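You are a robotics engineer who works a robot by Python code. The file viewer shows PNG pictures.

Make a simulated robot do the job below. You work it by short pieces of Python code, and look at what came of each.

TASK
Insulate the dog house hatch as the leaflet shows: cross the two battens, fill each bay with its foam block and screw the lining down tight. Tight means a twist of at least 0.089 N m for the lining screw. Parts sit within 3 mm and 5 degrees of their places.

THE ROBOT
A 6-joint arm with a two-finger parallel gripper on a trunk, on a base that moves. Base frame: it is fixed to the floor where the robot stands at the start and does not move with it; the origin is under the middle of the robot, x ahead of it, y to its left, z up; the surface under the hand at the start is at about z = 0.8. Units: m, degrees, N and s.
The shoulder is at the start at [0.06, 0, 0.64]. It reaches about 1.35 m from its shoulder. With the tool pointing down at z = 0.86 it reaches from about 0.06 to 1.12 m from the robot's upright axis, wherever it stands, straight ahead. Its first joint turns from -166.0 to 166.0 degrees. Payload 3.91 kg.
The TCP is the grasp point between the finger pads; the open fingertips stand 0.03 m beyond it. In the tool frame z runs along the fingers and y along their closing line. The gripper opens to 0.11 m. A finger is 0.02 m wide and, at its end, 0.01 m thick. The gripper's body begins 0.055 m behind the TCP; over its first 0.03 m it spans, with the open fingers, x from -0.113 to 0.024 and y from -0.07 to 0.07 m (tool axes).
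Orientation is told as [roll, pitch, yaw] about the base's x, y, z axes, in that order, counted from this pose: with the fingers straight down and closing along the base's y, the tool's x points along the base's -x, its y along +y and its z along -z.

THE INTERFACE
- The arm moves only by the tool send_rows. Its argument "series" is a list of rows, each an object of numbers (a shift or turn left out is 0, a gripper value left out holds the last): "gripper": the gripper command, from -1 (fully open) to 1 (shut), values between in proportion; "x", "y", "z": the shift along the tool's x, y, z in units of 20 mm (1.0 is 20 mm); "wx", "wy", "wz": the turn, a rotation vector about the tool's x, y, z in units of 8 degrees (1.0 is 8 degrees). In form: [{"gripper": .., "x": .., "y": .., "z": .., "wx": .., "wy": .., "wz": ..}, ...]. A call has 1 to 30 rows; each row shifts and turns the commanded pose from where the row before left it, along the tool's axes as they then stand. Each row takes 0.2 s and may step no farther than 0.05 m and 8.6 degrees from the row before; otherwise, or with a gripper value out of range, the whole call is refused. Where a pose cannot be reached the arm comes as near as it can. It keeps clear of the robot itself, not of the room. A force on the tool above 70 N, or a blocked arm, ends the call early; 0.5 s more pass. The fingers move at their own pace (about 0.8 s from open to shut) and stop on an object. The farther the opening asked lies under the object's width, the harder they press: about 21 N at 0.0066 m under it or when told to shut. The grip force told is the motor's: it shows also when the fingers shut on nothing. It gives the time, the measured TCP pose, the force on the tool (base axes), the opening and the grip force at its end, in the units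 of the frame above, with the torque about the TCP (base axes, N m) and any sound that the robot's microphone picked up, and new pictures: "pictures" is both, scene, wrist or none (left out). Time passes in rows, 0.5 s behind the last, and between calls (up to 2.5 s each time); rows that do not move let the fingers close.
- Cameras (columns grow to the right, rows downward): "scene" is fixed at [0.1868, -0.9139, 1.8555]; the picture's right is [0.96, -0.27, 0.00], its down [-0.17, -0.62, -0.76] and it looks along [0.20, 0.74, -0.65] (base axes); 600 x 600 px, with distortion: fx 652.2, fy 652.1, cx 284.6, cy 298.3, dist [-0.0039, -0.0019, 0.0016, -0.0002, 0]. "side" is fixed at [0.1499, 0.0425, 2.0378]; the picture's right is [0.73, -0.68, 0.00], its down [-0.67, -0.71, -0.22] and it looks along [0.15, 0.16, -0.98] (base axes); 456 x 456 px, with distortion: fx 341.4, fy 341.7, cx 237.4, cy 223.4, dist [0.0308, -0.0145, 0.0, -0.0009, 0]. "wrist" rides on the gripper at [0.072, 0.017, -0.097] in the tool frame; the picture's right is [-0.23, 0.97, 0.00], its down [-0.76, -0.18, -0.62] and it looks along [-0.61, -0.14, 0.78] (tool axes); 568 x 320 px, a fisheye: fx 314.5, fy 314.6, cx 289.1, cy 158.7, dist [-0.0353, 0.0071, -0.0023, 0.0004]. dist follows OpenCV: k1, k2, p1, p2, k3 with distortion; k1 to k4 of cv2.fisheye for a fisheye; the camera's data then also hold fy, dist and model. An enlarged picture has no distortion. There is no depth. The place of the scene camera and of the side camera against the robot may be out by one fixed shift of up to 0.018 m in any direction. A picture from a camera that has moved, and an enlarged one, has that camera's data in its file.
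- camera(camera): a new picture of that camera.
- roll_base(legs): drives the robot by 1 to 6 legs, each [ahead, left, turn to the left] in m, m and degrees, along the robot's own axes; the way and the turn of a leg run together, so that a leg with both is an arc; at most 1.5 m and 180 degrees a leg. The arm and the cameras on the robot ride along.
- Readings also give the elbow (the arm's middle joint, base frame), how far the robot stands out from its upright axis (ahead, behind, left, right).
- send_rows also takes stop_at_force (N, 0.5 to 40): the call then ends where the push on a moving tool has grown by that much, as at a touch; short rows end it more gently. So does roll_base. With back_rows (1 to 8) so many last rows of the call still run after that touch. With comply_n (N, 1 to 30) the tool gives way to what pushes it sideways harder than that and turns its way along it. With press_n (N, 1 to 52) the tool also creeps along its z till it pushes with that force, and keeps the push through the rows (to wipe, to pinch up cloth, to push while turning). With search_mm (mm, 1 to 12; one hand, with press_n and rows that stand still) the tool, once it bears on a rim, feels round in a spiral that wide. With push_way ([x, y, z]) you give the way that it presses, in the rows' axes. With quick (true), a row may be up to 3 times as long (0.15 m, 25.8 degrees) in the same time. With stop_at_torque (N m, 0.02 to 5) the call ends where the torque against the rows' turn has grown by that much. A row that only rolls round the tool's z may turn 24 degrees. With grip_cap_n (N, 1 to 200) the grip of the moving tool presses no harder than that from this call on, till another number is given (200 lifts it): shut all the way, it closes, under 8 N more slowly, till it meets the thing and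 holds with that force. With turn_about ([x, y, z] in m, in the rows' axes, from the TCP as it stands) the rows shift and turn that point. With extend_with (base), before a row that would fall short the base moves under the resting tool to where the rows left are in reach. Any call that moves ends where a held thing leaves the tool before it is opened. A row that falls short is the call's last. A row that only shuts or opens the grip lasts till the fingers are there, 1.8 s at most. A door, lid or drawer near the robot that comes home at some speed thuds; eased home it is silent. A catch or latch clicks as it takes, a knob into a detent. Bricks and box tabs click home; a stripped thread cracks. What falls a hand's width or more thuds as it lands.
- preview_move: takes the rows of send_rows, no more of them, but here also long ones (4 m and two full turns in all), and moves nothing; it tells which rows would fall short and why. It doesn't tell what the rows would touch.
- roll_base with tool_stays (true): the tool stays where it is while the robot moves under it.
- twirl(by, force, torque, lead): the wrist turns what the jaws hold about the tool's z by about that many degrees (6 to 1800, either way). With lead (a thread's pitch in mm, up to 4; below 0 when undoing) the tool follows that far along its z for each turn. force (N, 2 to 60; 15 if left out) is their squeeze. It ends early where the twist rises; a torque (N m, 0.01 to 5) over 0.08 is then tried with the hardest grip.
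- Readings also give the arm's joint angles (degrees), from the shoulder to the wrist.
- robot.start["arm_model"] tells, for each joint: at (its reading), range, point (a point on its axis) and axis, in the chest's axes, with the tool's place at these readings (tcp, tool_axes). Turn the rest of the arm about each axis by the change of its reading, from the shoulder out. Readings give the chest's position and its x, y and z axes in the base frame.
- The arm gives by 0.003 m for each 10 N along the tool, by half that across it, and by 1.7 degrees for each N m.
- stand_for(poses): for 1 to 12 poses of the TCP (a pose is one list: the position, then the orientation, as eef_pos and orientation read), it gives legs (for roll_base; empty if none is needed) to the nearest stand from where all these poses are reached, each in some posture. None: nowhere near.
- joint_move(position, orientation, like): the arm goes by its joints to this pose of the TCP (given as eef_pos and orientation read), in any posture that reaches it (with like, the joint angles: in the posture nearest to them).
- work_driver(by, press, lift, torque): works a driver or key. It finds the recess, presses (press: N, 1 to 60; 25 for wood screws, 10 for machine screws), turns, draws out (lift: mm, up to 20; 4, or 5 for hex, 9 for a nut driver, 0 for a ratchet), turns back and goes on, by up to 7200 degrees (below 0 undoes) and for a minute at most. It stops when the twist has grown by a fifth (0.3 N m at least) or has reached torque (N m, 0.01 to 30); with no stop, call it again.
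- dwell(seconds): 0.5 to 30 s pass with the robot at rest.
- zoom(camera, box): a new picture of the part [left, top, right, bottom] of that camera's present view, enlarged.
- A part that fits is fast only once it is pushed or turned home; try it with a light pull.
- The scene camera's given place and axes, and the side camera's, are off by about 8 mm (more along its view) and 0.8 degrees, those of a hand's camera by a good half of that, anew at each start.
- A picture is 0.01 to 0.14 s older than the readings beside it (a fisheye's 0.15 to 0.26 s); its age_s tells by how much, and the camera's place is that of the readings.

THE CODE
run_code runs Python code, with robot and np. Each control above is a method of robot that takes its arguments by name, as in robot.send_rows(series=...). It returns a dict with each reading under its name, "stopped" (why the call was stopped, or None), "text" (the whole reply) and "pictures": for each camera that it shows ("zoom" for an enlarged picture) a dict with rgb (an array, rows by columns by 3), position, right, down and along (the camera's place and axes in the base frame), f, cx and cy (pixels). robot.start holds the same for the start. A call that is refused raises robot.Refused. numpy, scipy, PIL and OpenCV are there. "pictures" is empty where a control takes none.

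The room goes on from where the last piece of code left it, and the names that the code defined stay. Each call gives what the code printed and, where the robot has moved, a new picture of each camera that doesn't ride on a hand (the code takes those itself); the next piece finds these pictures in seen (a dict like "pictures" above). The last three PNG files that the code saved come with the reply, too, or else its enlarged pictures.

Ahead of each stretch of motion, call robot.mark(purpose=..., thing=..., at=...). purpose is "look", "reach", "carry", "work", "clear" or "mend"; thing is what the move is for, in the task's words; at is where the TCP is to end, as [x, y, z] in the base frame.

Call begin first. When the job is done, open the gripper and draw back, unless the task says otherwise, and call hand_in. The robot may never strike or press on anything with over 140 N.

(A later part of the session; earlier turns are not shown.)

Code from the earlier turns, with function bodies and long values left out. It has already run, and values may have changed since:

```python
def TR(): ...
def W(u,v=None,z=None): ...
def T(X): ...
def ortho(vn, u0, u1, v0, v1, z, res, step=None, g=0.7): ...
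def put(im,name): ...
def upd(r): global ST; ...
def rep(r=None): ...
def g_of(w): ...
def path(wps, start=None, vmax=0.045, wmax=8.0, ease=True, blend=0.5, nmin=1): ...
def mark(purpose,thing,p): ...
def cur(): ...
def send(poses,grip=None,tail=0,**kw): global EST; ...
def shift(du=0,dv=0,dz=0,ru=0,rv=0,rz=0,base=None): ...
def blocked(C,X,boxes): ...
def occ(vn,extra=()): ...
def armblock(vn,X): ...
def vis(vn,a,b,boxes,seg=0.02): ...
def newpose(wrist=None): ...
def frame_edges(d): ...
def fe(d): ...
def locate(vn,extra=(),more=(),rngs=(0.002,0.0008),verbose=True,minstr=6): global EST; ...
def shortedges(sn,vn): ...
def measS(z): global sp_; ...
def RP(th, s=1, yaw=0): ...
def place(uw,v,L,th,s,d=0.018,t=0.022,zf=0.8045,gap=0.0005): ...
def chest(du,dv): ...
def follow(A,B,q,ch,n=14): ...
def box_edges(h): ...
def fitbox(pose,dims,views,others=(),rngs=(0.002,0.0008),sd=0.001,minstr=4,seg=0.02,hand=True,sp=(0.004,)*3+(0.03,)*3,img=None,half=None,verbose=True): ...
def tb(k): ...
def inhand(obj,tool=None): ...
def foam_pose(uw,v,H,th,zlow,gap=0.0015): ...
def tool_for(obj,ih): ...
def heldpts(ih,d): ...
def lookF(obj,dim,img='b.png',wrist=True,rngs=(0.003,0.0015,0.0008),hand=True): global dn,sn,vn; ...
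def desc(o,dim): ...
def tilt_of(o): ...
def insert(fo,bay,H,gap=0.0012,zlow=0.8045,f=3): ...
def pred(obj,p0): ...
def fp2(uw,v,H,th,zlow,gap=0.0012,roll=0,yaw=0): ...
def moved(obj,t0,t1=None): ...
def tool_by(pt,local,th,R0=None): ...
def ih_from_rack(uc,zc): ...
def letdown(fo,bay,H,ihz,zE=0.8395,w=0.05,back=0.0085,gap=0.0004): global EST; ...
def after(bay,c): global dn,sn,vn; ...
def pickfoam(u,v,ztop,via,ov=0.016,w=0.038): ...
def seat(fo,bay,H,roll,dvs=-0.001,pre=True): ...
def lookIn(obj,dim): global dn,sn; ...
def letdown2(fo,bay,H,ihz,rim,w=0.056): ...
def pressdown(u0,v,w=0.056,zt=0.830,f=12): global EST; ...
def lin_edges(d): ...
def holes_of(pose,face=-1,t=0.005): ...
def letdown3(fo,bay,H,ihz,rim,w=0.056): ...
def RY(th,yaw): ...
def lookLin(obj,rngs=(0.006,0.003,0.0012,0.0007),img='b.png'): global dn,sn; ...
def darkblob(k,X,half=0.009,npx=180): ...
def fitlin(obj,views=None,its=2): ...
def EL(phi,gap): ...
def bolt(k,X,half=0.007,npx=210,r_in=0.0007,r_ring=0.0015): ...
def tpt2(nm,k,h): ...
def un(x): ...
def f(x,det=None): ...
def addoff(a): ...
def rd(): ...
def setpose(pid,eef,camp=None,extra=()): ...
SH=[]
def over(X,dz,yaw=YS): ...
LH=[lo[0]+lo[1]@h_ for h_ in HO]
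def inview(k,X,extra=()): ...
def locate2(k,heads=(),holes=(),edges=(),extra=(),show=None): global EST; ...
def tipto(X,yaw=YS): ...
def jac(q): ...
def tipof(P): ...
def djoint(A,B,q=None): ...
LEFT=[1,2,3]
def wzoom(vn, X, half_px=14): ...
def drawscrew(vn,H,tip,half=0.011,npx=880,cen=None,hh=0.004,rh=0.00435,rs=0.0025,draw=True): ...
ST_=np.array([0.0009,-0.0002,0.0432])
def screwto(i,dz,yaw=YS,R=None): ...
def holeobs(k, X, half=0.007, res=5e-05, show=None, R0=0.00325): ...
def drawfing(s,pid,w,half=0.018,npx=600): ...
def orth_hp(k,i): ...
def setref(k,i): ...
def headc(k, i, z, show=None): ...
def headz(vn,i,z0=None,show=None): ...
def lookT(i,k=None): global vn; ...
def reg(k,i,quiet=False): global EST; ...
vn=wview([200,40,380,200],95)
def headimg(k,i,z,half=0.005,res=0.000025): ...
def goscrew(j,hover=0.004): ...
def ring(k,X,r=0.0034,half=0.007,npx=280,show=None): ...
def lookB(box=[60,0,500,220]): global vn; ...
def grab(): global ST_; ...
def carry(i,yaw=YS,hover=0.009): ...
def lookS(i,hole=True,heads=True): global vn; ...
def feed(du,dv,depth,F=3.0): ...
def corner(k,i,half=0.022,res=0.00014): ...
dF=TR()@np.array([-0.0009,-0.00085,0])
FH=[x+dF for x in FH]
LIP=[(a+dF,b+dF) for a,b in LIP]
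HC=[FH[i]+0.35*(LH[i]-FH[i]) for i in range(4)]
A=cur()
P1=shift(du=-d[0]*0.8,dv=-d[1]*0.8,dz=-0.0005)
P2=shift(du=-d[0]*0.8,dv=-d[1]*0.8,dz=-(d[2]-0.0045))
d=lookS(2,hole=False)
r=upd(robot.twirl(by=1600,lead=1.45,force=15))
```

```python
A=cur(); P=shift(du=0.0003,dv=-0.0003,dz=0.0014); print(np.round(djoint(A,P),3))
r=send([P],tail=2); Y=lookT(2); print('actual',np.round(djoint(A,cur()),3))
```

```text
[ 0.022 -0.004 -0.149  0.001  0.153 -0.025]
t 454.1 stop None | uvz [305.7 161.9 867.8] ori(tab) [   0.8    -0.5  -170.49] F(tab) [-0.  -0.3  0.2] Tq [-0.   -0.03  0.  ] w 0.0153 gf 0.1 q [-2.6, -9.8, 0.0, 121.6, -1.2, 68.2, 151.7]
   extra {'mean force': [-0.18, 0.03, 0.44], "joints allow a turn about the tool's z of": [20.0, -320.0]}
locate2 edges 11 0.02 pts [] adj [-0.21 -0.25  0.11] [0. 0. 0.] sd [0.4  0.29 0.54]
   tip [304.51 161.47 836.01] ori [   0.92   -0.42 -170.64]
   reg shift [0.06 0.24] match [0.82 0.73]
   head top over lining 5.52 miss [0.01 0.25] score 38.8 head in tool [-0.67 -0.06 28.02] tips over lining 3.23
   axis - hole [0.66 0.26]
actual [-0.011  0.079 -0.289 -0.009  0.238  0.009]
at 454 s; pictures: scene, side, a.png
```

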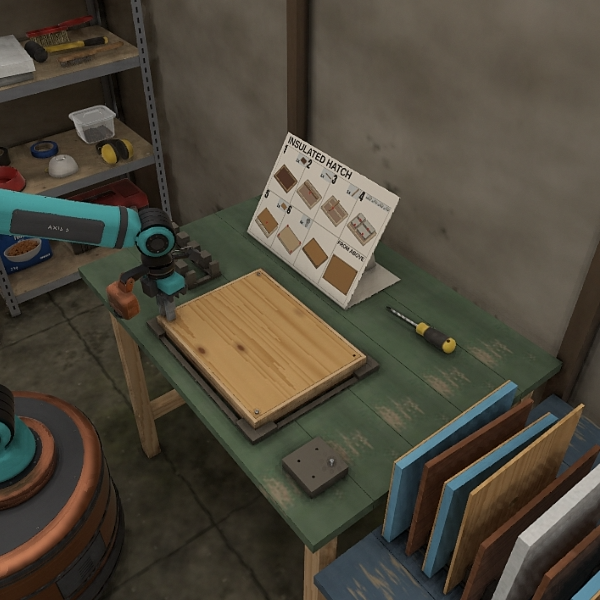

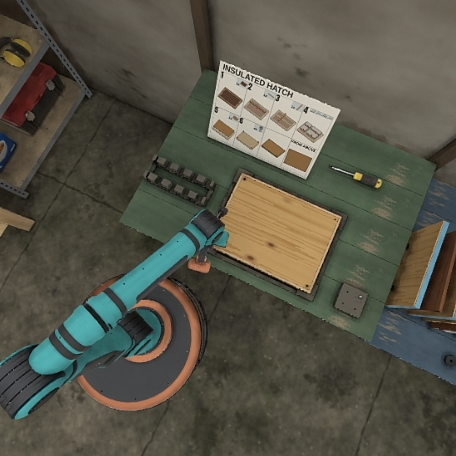

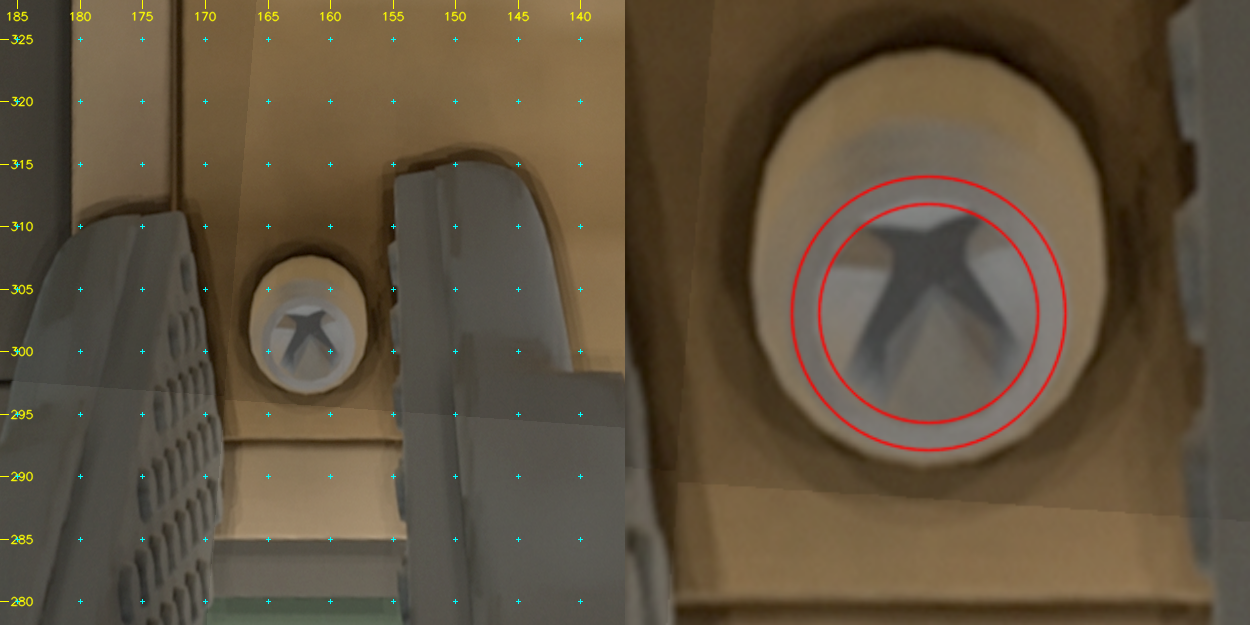

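```python
r=upd(robot.twirl(by=400,lead=1.7,force=15)); EST=rd(); rep(r)
Y=lookT(2)
```

```text
t 485.3 stop None | uvz [304.  163.7 867.7] ori(tab) [ -0.5   -0.1  -30.39] F(tab) [-0.2  0.3  0.4] Tq [-0.02 -0.    0.01] w 0.015 gf 0.1 q [-2.4, -10.0, 0.0, 121.8, -0.8, 68.1, 11.3]
   extra {'mean force': [-0.26, -0.37, -0.18], 'fingers rolled': 400.0, 'strokes': 4}
locate2 edges 14 0.19 pts [] adj [-1.2  -0.42 -0.24] [0.   0.   0.22] sd [0.27 0.31 0.53]
   tip [302.72 162.29 835.75] ori [ -0.49  -0.29 -30.37]
   reg shift [0.14 0.19] match [0.67 0.21]
   head top over lining 3.46 miss [0.12 0.13] score 36.9 head in tool [-1.45 -0.19 29.81] tips over lining 2.96
   axis - hole [-1.03  1.02]
at 485 s; pictures: scene, side, a.png
```

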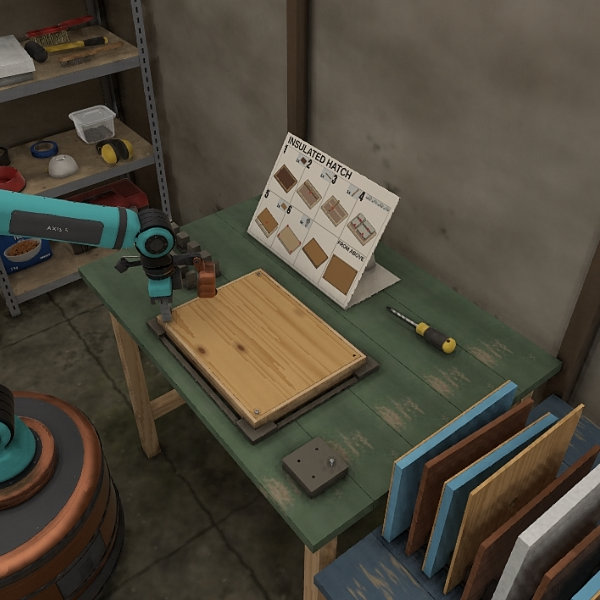

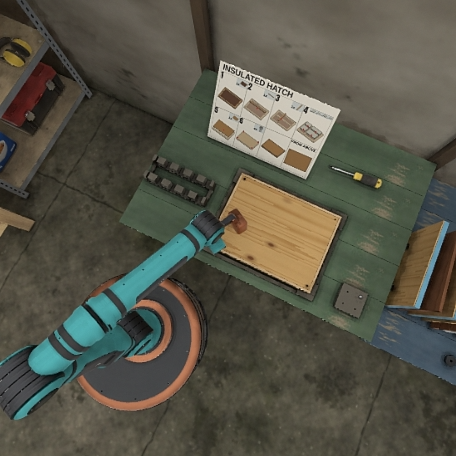

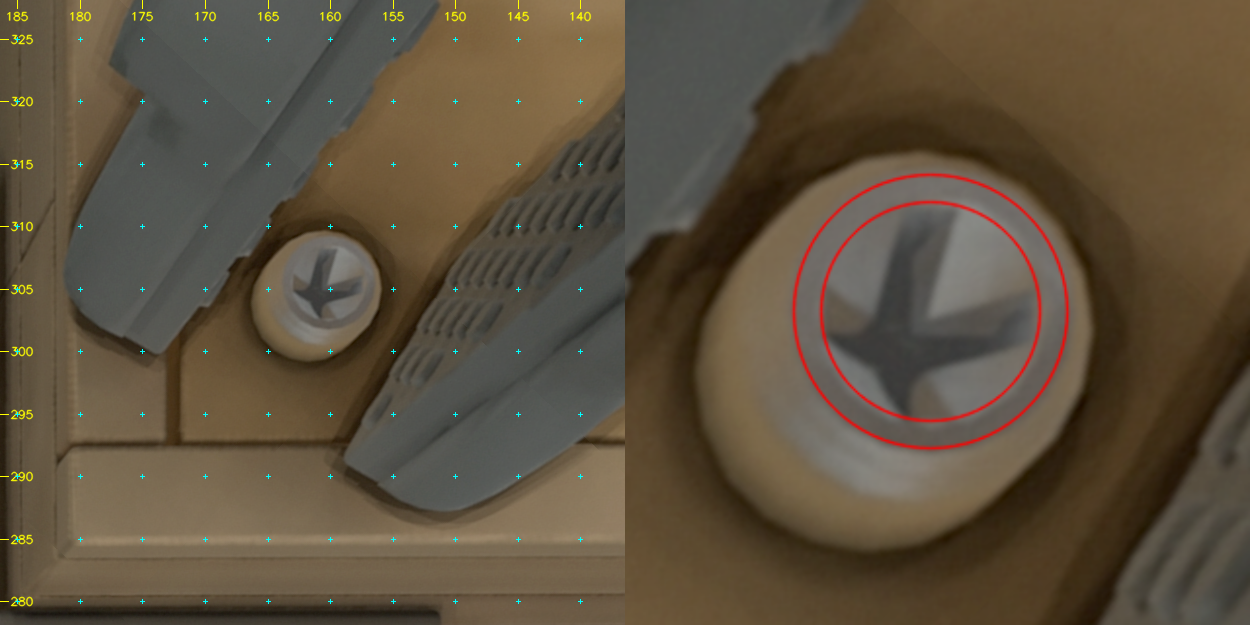

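```python
EST=rd()
ps=goscrew(1,hover=0.006)
mark('reach','lining screw',over(SH[1],-0.004)[0])
r=send(ps,grip=g_of(0.020),tail=2); h=lookB()
```

```text
17 rows; q end [ 33.  27.   0.  75.  -0.  78. -25.] min [ -2. -10.   0.  74.  -1.  70. -25.] max [ 33.  27.   0. 120.  -0.  79.  11.] maxstep 5.0
  near: {'fing-frame': (22, 0), 'fing-screws': (19, 16)}
t 490.0 stop None | uvz [ 349.3 -379.2  874.8] ori(tab) [ -0.1   -0.5  -29.99] F(tab) [0.  0.  0.3] Tq [-0.02 -0.    0.  ] w 0.0199 gf 0.0 q [33.3, 26.2, 0.0, 75.6, -0.2, 77.5, -25.2]
   extra {'mean force': [0.0, -0.04, -0.16], "joints allow a turn about the tool's z of": [190.0, -140.0]}
locate2 edges 8 0.09 pts [ 0. -0.] adj [-0.45 -1.34  0.4 ] [-0.02  0.01 -0.  ] sd [0.13 0.11 0.21]
   tip [ 348.75 -381.68  844.08] ori [ -0.15  -0.57 -30.13]
   head in tool [ 1.44  0.25 38.77]  head-tip uvz [-1.06  0.87 -8.49]
at 490 s; pictures: scene, side, a.png
```

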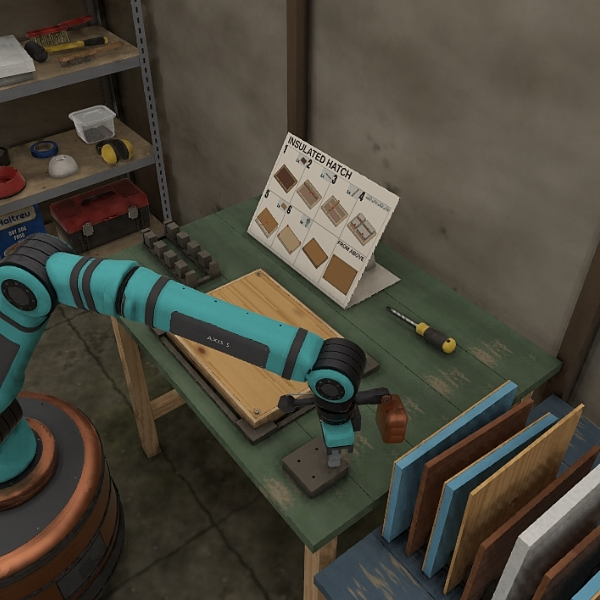

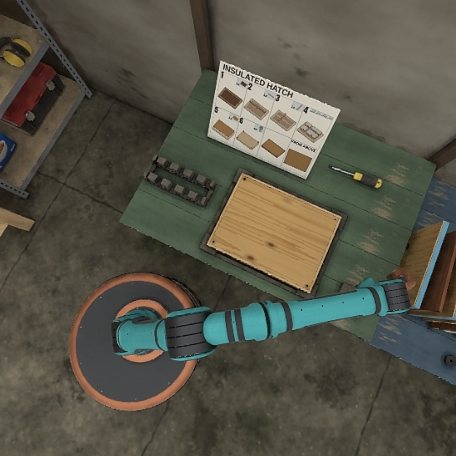

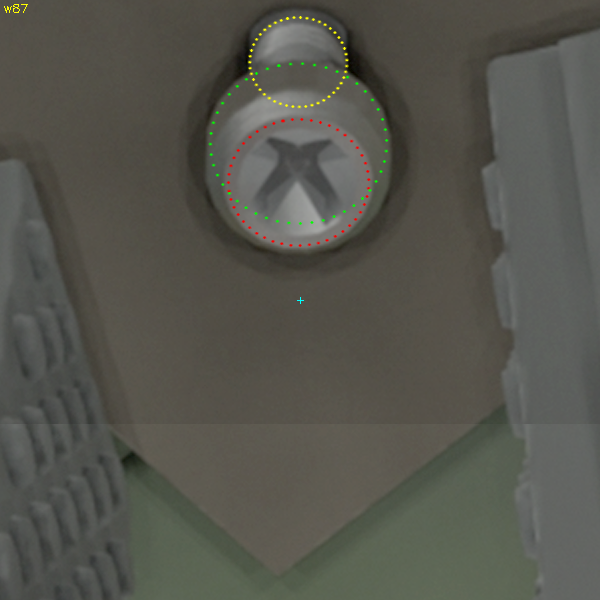

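```python
d=T(SH[1]-tipof(cur())); A=cur(); t0=tipof(A)
P1=tipto(t0+TR()@np.array([d[0]*0.9,d[1]*0.9,-0.002])); P2=tipto(t0+TR()@np.array([d[0]*0.9,d[1]*0.9,d[2]-0.0034]))
print(np.round(djoint(A,P1),3),np.round(djoint(P1,P2),3))
r=send([P1]+path([P2],start=P1,vmax=0.005,ease=False),tail=2); h=lookB(); print('actual',np.round(djoint(A,cur()),3))
```

```text
[-0.005  0.149 -0.025 -0.103  0.452 -0.103] [ 0.004  0.13   0.836 -0.001 -0.967 -0.   ]
t 491.1 stop None | uvz [ 347.3 -380.1  863.5] ori(tab) [ -0.1    0.2  -29.89] F(tab) [-0.8  0.1  0.2] Tq [ 0.04 -0.01  0.01] w 0.0199 gf 0.1 q [33.4, 26.4, 0.0, 76.6, -0.4, 76.9, -25.2]
   extra {'mean force': [0.11, -0.01, -0.02], "joints allow a turn about the tool's z of": [190.0, -140.0]}
locate2 edges 6 0.12 pts [0. 0.] adj [-0.66 -0.32  1.2 ] [-0.01  0.01  0.  ] sd [0.15 0.1  0.23]
   tip [ 346.64 -380.71  832.82] ori [ -0.06   0.1  -30.1 ]
   head in tool [-0.96  0.45 27.53]  head-tip uvz [ 1.06 -0.09  2.77]
actual [ 0.03   0.236  0.818 -0.204 -0.416 -0.009]
at 491 s; pictures: scene, side, a.png
```

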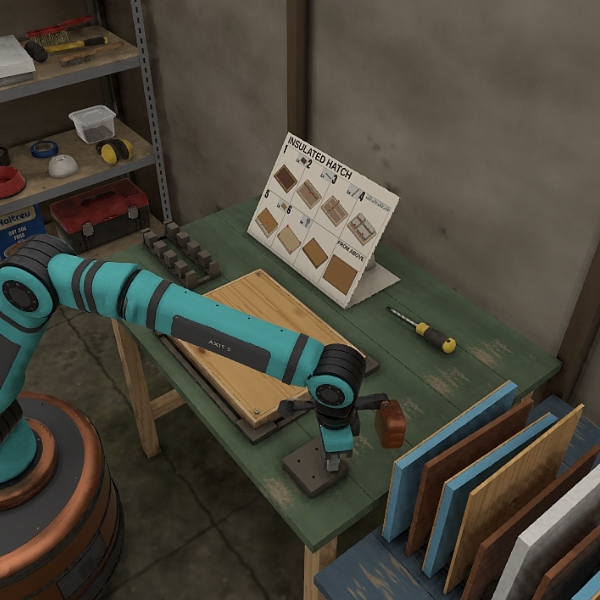

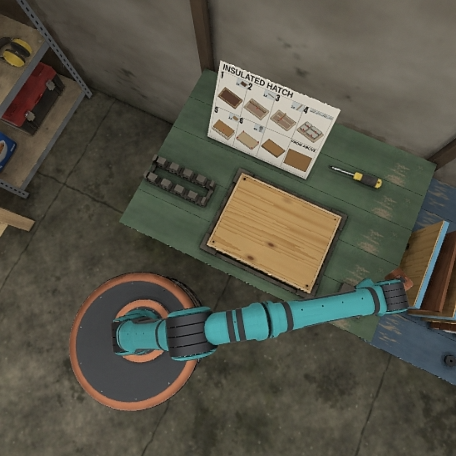

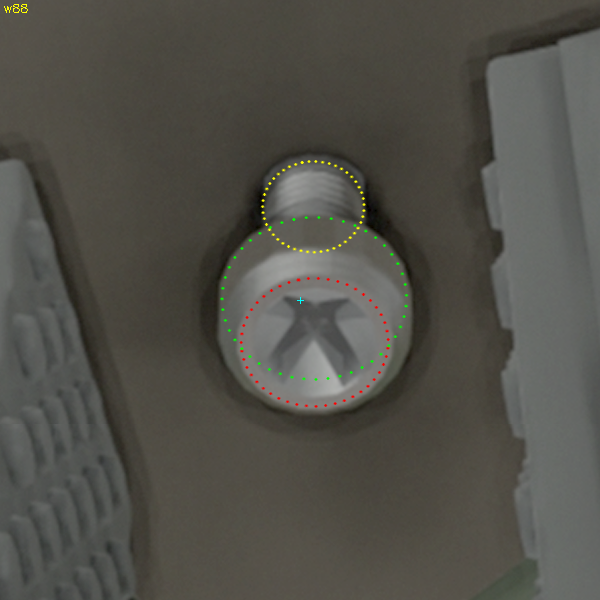

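```python
r=send([shift(du=0.0007,dv=0.0,dz=-0.0007)],tail=1)
grab(); ps=carry(1)
```

```text
t 491.7 stop None | uvz [ 347.7 -380.3  862.5] ori(tab) [ -0.1    0.2  -29.89] F(tab) [ 1.   1.  -0.4] Tq [ 0.    0.   -0.01] w 0.0199 gf 0.1 q [33.3, 26.6, 0.0, 76.5, -0.4, 76.8, -25.2]
   extra {"joints allow a turn about the tool's z of": [190.0, -140.0]}
t 492.3 stop None | uvz [ 349.1 -380.   863. ] ori(tab) [ -0.1    0.3  -29.89] F(tab) [ 0.8 -0.6 -0.3] Tq [ 0.01 -0.    0.01] w 0.0079 gf 20.5 q [33.3, 26.6, 0.0, 76.4, -0.4, 77.0, -25.2]
   extra {'mean force': [-0.2, -0.23, -0.03], "joints allow a turn about the tool's z of": [190.0, -140.0]}
locate2 edges 7 0.05 pts [] adj [-0.64 -0.    0.33] [-0.01  0.01 -0.  ] sd [0.21 0.19 0.25]
   tip [ 347.86 -380.61  831.56] ori [ -0.08   0.19 -30.07]
screw tip in tool [ 0.06 -0.2  44.27] h [ 0.06 -0.25 26.27]
12 rows; q end [14. 29.  0. 71. -0. 80. -6.] min [ 14.  26.   0.  69.  -0.  77. -25.] max [33. 29.  0. 76. -0. 82. -6.] maxstep 3.0
  near: {'fing-screws': (15, 0), 'fing-frame': (23, 11)}
[[348.0, -381.0, 837.0], [348.0, -381.0, 843.0], [349.0, -380.0, 861.0], [372.0, -361.0, 877.0], [401.0, -337.0, 877.0], [430.0, -313.0, 877.0], [459.0, -288.0, 877.0], [488.0, -264.0, 878.0], [517.0, -240.0, 878.0], [546.0, -216.0, 878.0], [565.0, -201.0, 869.0], [566.0, -200.0, 856.0]]
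26 rows; q end [ 14.  29.   0.  72.  -0.  78. 124.] min [ 14.  29.   0.  72.  -0.  78. -66.] max [ 14.  29.   0.  73.  -0.  78. 124.] maxstep 10.0
  near: {'fing-table': (36, 0), 'fing-jig': (23, 0)}
at 492 s; pictures: scene, side, c.png
```

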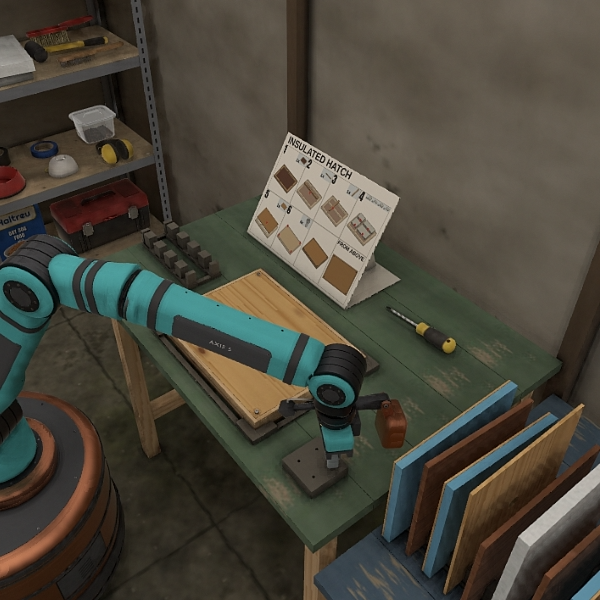

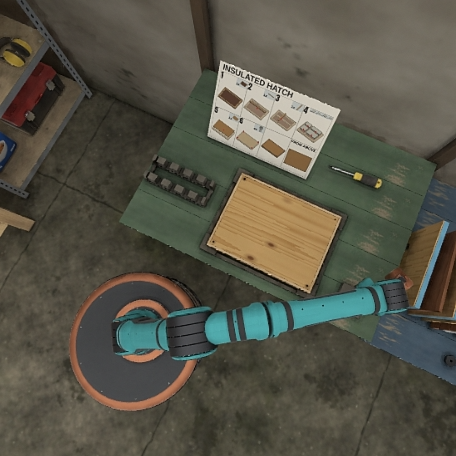

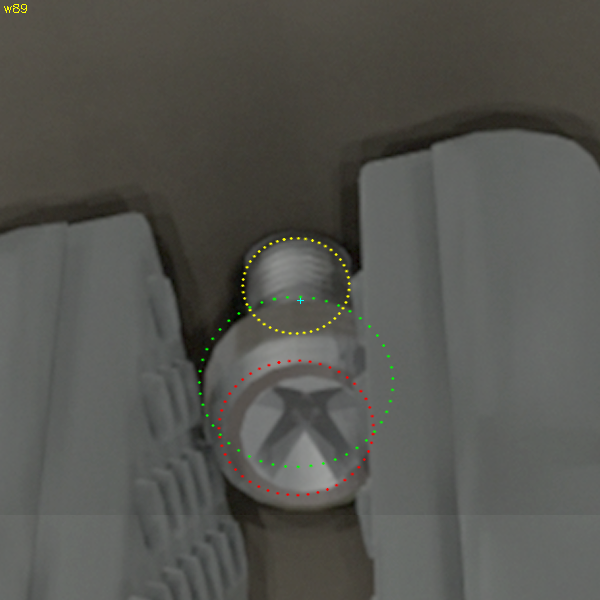

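```python
mark('carry','lining screw',screwto(1,-0.0067)[0])
r=send(ps,tail=2); LEFT.pop(0); print(LEFT)
d=lookS(1); setref(vn,1)
t=T(LH[1]); put(ortho(vn,t[0]-0.025,t[0]+0.025,t[1]-0.025,t[1]+0.025,t[2],0.00008,step=0.005),'c.png')
```

```text
t 495.5 stop None | uvz [ 564.6 -196.7  884.8] ori(tab) [ -0.1    0.3  -29.89] F(tab) [-0.7 -0.5  0.3] Tq [0.   0.   0.02] w 0.0079 gf 20.9 q [14.5, 28.5, 0.0, 71.0, -0.3, 80.5, -6.4]
   extra {'mean force': [0.31, 0.39, -0.42], "joints allow a turn about the tool's z of": [180.0, -160.0]}
[]
locate2 edges 11 0.03 pts [0.1 0.3] adj [ 0.64 -2.26  1.67] [-0.02  0.01  0.02] sd [0.19 0.1  0.31]
   tip [ 565.25 -199.32  854.86] ori [ -0.02   0.2  -30.11]
   screw tip - hole (uvz) [-0.71  1.    7.81]  axis-hole [-0.56  1.15  7.81]
at 495 s; pictures: scene, side, a.png, b.png, c.png
```

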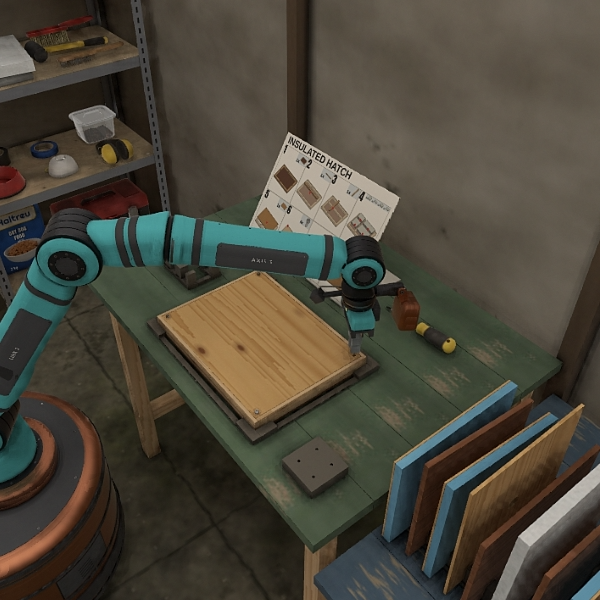

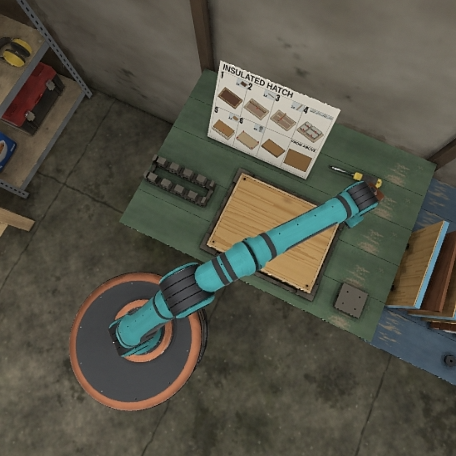

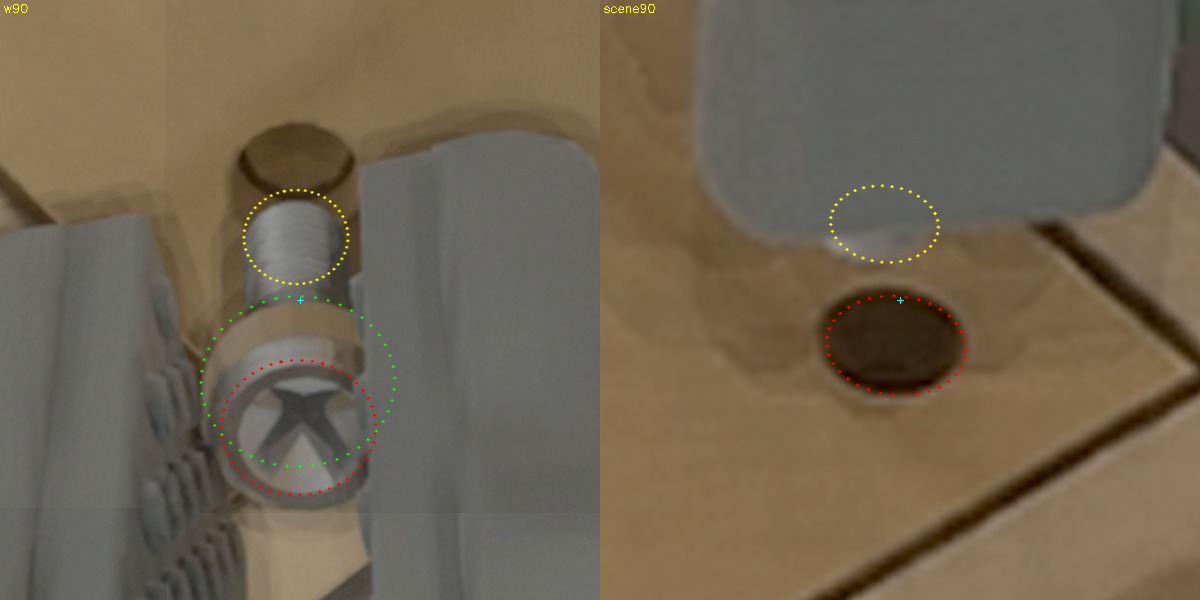

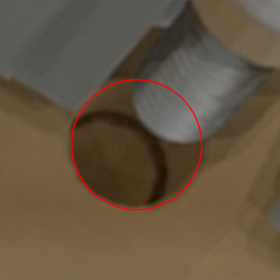

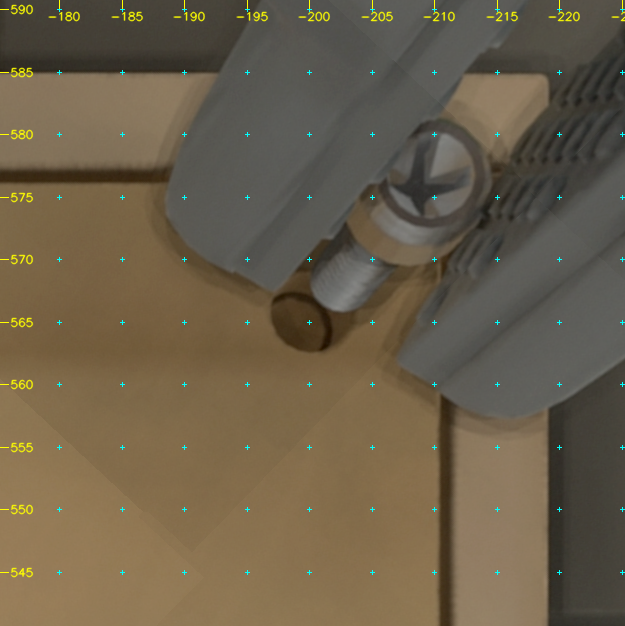

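```python
du,dv=0.0006,-0.0006
ps=[shift(du,dv,-0.0025),shift(du,dv,-0.0045)]+[shift(du,dv,-0.0045-0.0008*k) for k in range(1,15)]
r=send(ps,stop_at_force=3.0); d=lookS(1,hole=False)
```

```text
t 499.2 stop stopped in row 16: the force on the tool changed by as much as was asked; the commanded pose now lies on the row's line, as far along as the tool got | uvz [ 565.2 -199.6  870.9] ori(tab) [  0.     0.3  -29.89] F(tab) [ 1.   2.3 -0.2] Tq [ 0.01 -0.04  0.  ] w 0.0079 gf 21.2 q [14.6, 28.9, 0.0, 72.0, -0.2, 79.2, -6.5]
   extra {"joints allow a turn about the tool's z of": [180.0, -160.0], 'stopped in row 16': "the force on the tool changed by as much as was asked; the commanded pose now lies on the row's line, as far along as the tool got"}
locate2 edges 16 0.03 pts [] adj [ 0.15 -0.88  1.03] [0.   0.01 0.02] sd [0.2  0.24 0.29]
   tip [ 565.48 -200.46  840.86] ori [  0.05   0.17 -30.07]
   screw tip - hole (uvz) [-0.47 -0.13 -6.18]  axis-hole [-0.32  0.02 -6.18]
at 499 s; pictures: scene, side, a.png
```

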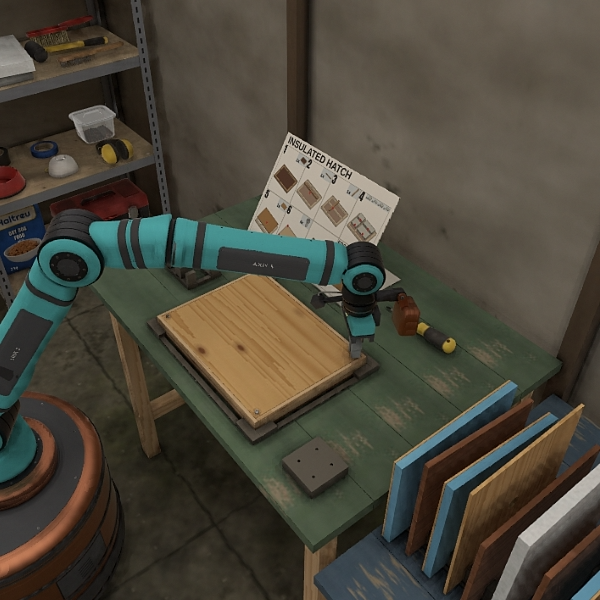

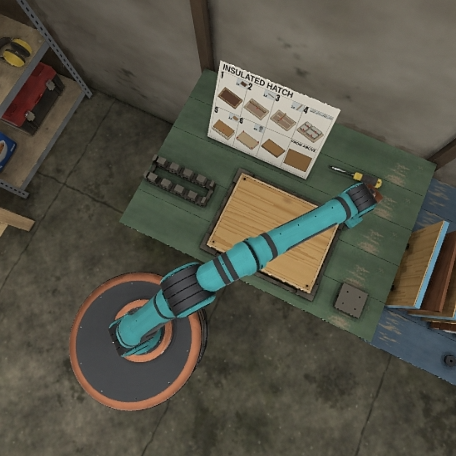

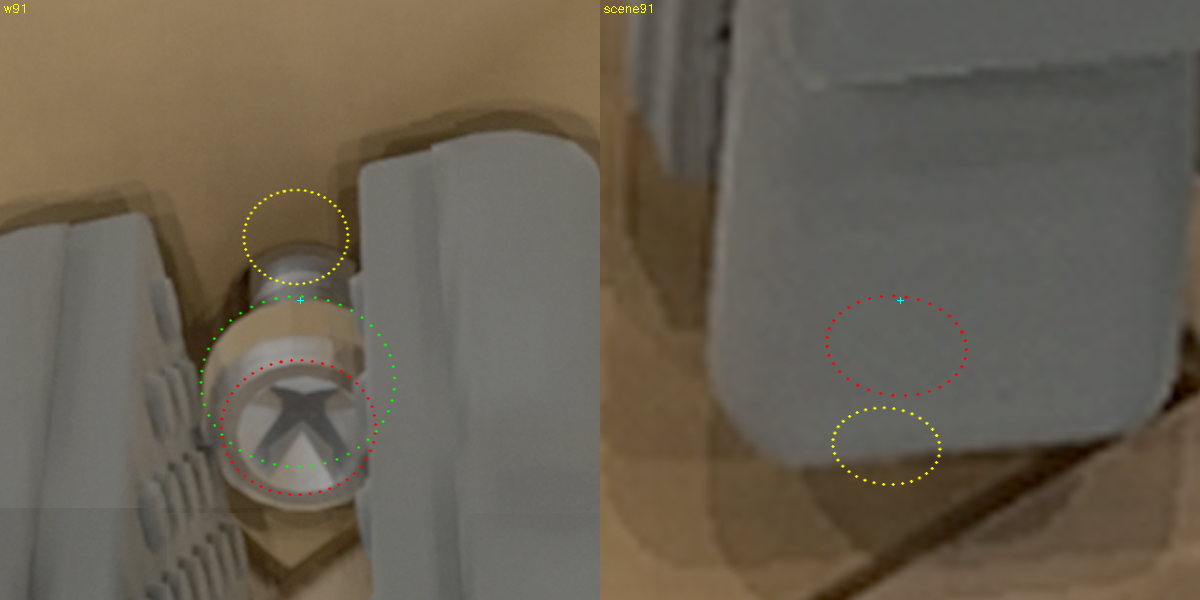

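```python
mark('work','lining screw',over(LH[1],0.001)[0])
r=upd(robot.send_rows(series=[{'x':0.0}]*3,press_n=3)); rep(r)
r=upd(robot.twirl(by=1080,lead=1.5,force=15)); EST=rd(); rep(r)
Y=lookT(1)
```

```text
t 499.9 stop None | uvz [ 565.1 -199.6  870.9] ori(tab) [ -0.     0.2  -29.89] F(tab) [1.4 3.1 2.5] Tq [ 0.03 -0.04 -0.03] w 0.0079 gf 20.8 q [14.6, 28.9, 0.0, 72.0, -0.2, 79.2, -6.5]
   extra {'mean force': [0.66, 2.64, 1.31], "joints allow a turn about the tool's z of": [180.0, -160.0]}
t 561.0 stop None | uvz [ 566.3 -200.7  865.9] ori(tab) [  0.2    1.1  -30.79] F(tab) [-0.   0.5  0.8] Tq [-0.01 -0.01  0.02] w 0.0152 gf 0.3 q [14.6, 29.3, 0.0, 71.9, -0.2, 79.7, -5.7]
   extra {'mean force': [0.13, 0.09, 0.41], 'fingers rolled': 1080.0, 'strokes': 8}
locate2 edges 12 0.04 pts [] adj [ 0.07 -0.73  0.38] [-0.01  0.01  0.02] sd [0.45 0.28 0.65]
   tip [ 566.03 -201.04  833.64] ori [  0.21   1.01 -30.92]
   reg shift [-0.03  0.68] match [0.8  0.71]
   head top over lining 6.01 miss [0.24 0.26] score 46.3 head in tool [ 0.09  0.1  24.85] tips over lining 0.56
   axis - hole [0.2  0.19]
at 561 s; pictures: scene, side, a.png
```

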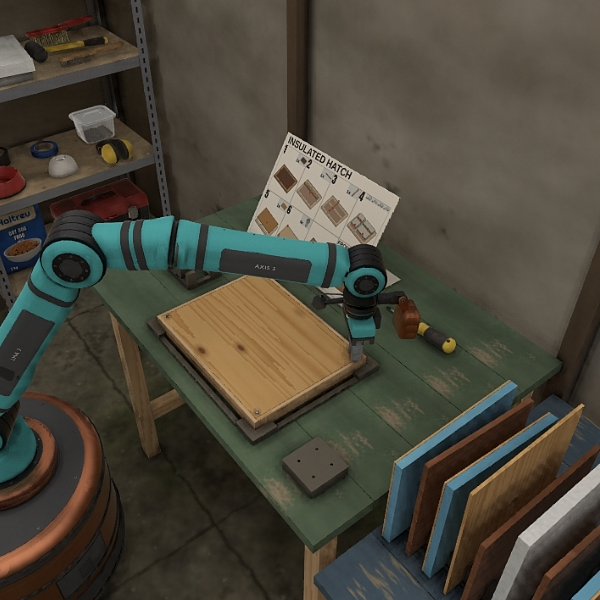

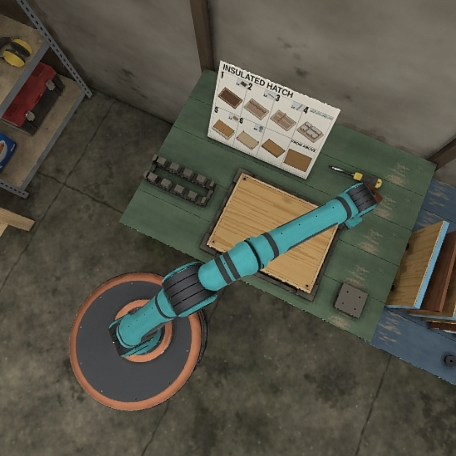

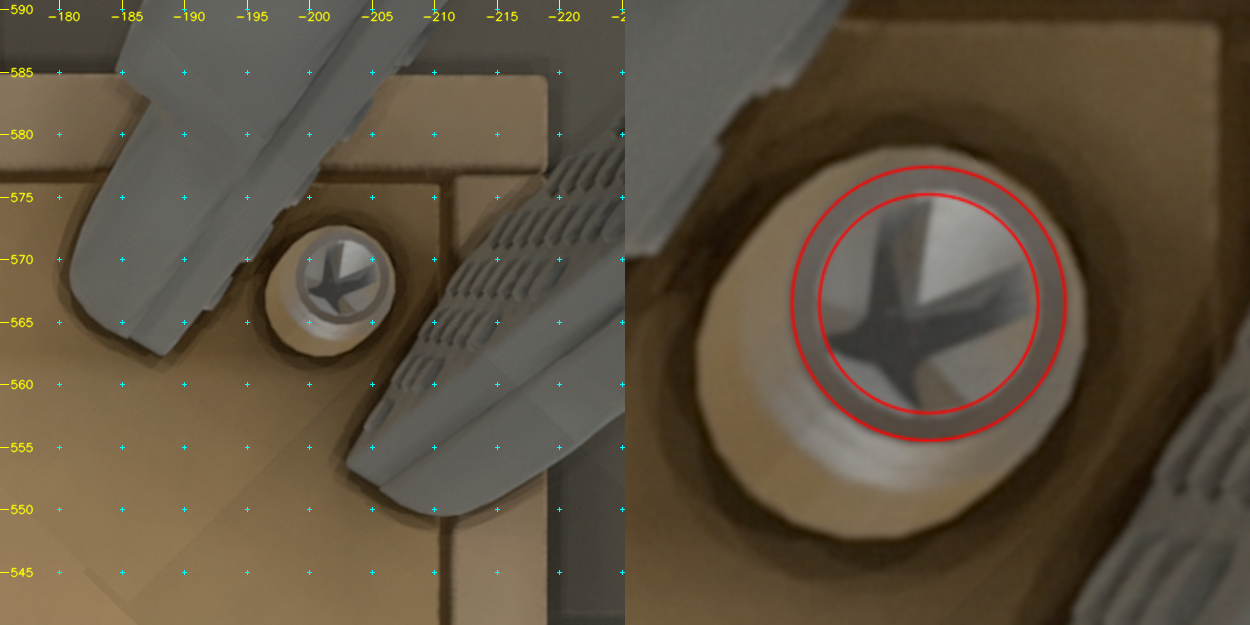

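```python
A=cur(); P=shift(dz=0.0014); print(np.round(djoint(A,P),3))
r=send([P],tail=2); Y=lookT(1); print('actual',np.round(djoint(A,cur()),3))
```

```text
[-0.001 -0.017 -0.119  0.     0.137  0.   ]
t 561.7 stop None | uvz [ 566.1 -197.7  866.3] ori(tab) [  0.2    1.1  -30.79] F(tab) [ 0.6 -0.1 -0.6] Tq [ 0.    0.01 -0.05] w 0.0152 gf 0.0 q [14.5, 29.2, 0.0, 71.9, -0.2, 79.8, -5.6]
   extra {'mean force': [-0.19, 0.1, 0.03], "joints allow a turn about the tool's z of": [170.0, -160.0]}
locate2 edges 12 0.03 pts [] adj [ 0.45 -1.56  0.67] [-0.    0.    0.01] sd [0.92 0.43 1.35]
   tip [ 565.57 -199.89  835.37] ori [  0.15   1.04 -30.88]
   reg shift [-0.08  0.6 ] match [0.79 0.77]
   head top over lining 5.94 miss [0.27 0.28] score 44.0 head in tool [-0.94 -0.54 26.63] tips over lining 2.3
   axis - hole [-0.31  1.27]
actual [-0.055 -0.125  0.019 -0.066  0.126  0.021]
at 562 s; pictures: scene, side, a.png
```

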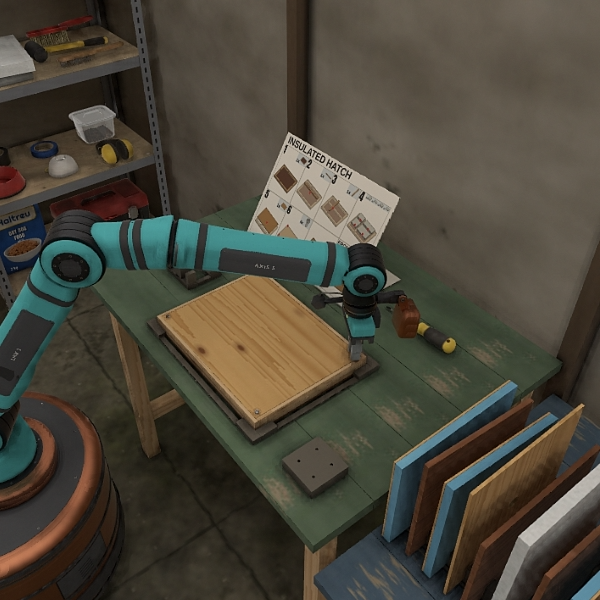

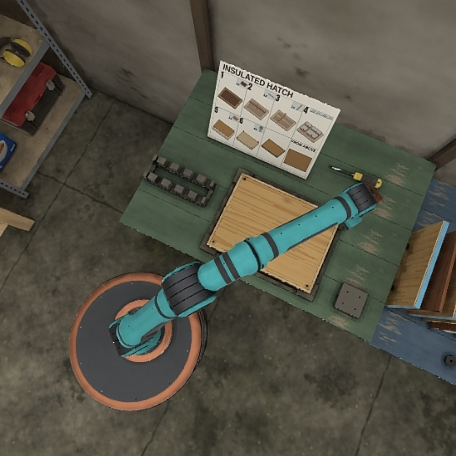

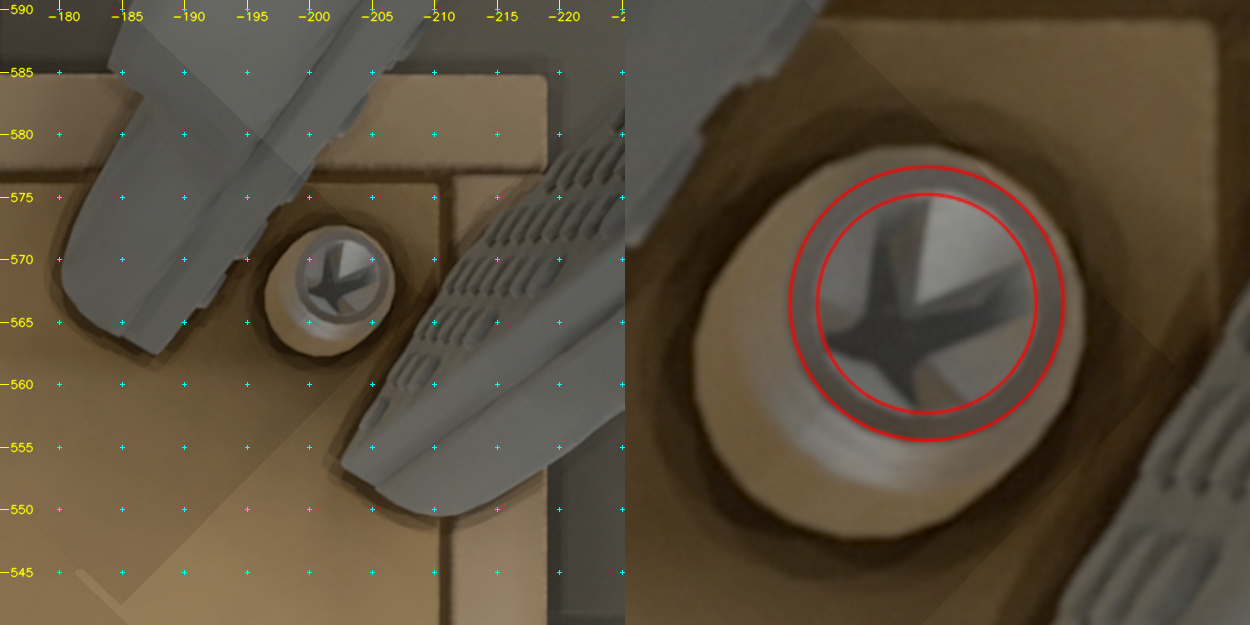

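```python
r=upd(robot.twirl(by=500,lead=1.3,force=15)); EST=rd(); rep(r)
Y=lookT(1)
```

```text
t 587.5 stop None | uvz [ 566.5 -198.6  864.7] ori(tab) [  -0.8    -0.9  -171.19] F(tab) [-0.1  0.2 -0.3] Tq [ 0.01  0.01 -0.03] w 0.0157 gf 0.0 q [14.5, 29.3, 0.0, 71.9, -0.3, 79.7, 135.0]
   extra {'mean force': [0.22, -0.04, 0.13], 'fingers rolled': 500.0, 'strokes': 4}
locate2 edges 21 0.07 pts [] adj [ 0.5  -0.03 -0.2 ] [-0.02 -0.06 -0.01] sd [0.38 0.61 0.5 ]
   tip [ 566.04 -198.59  834.12] ori [  -0.62   -0.78 -171.35]
   reg shift [ 0.13 -3.85] match [0.9  0.15]
   head top over lining 3.26 miss [-0.35 -5.25] score 39.6 head in tool [-0.91  0.9  28.08] tips over lining 1.04
   axis - hole [ 0.38 -4.2 ]
at 588 s; pictures: scene, side, a.png
```

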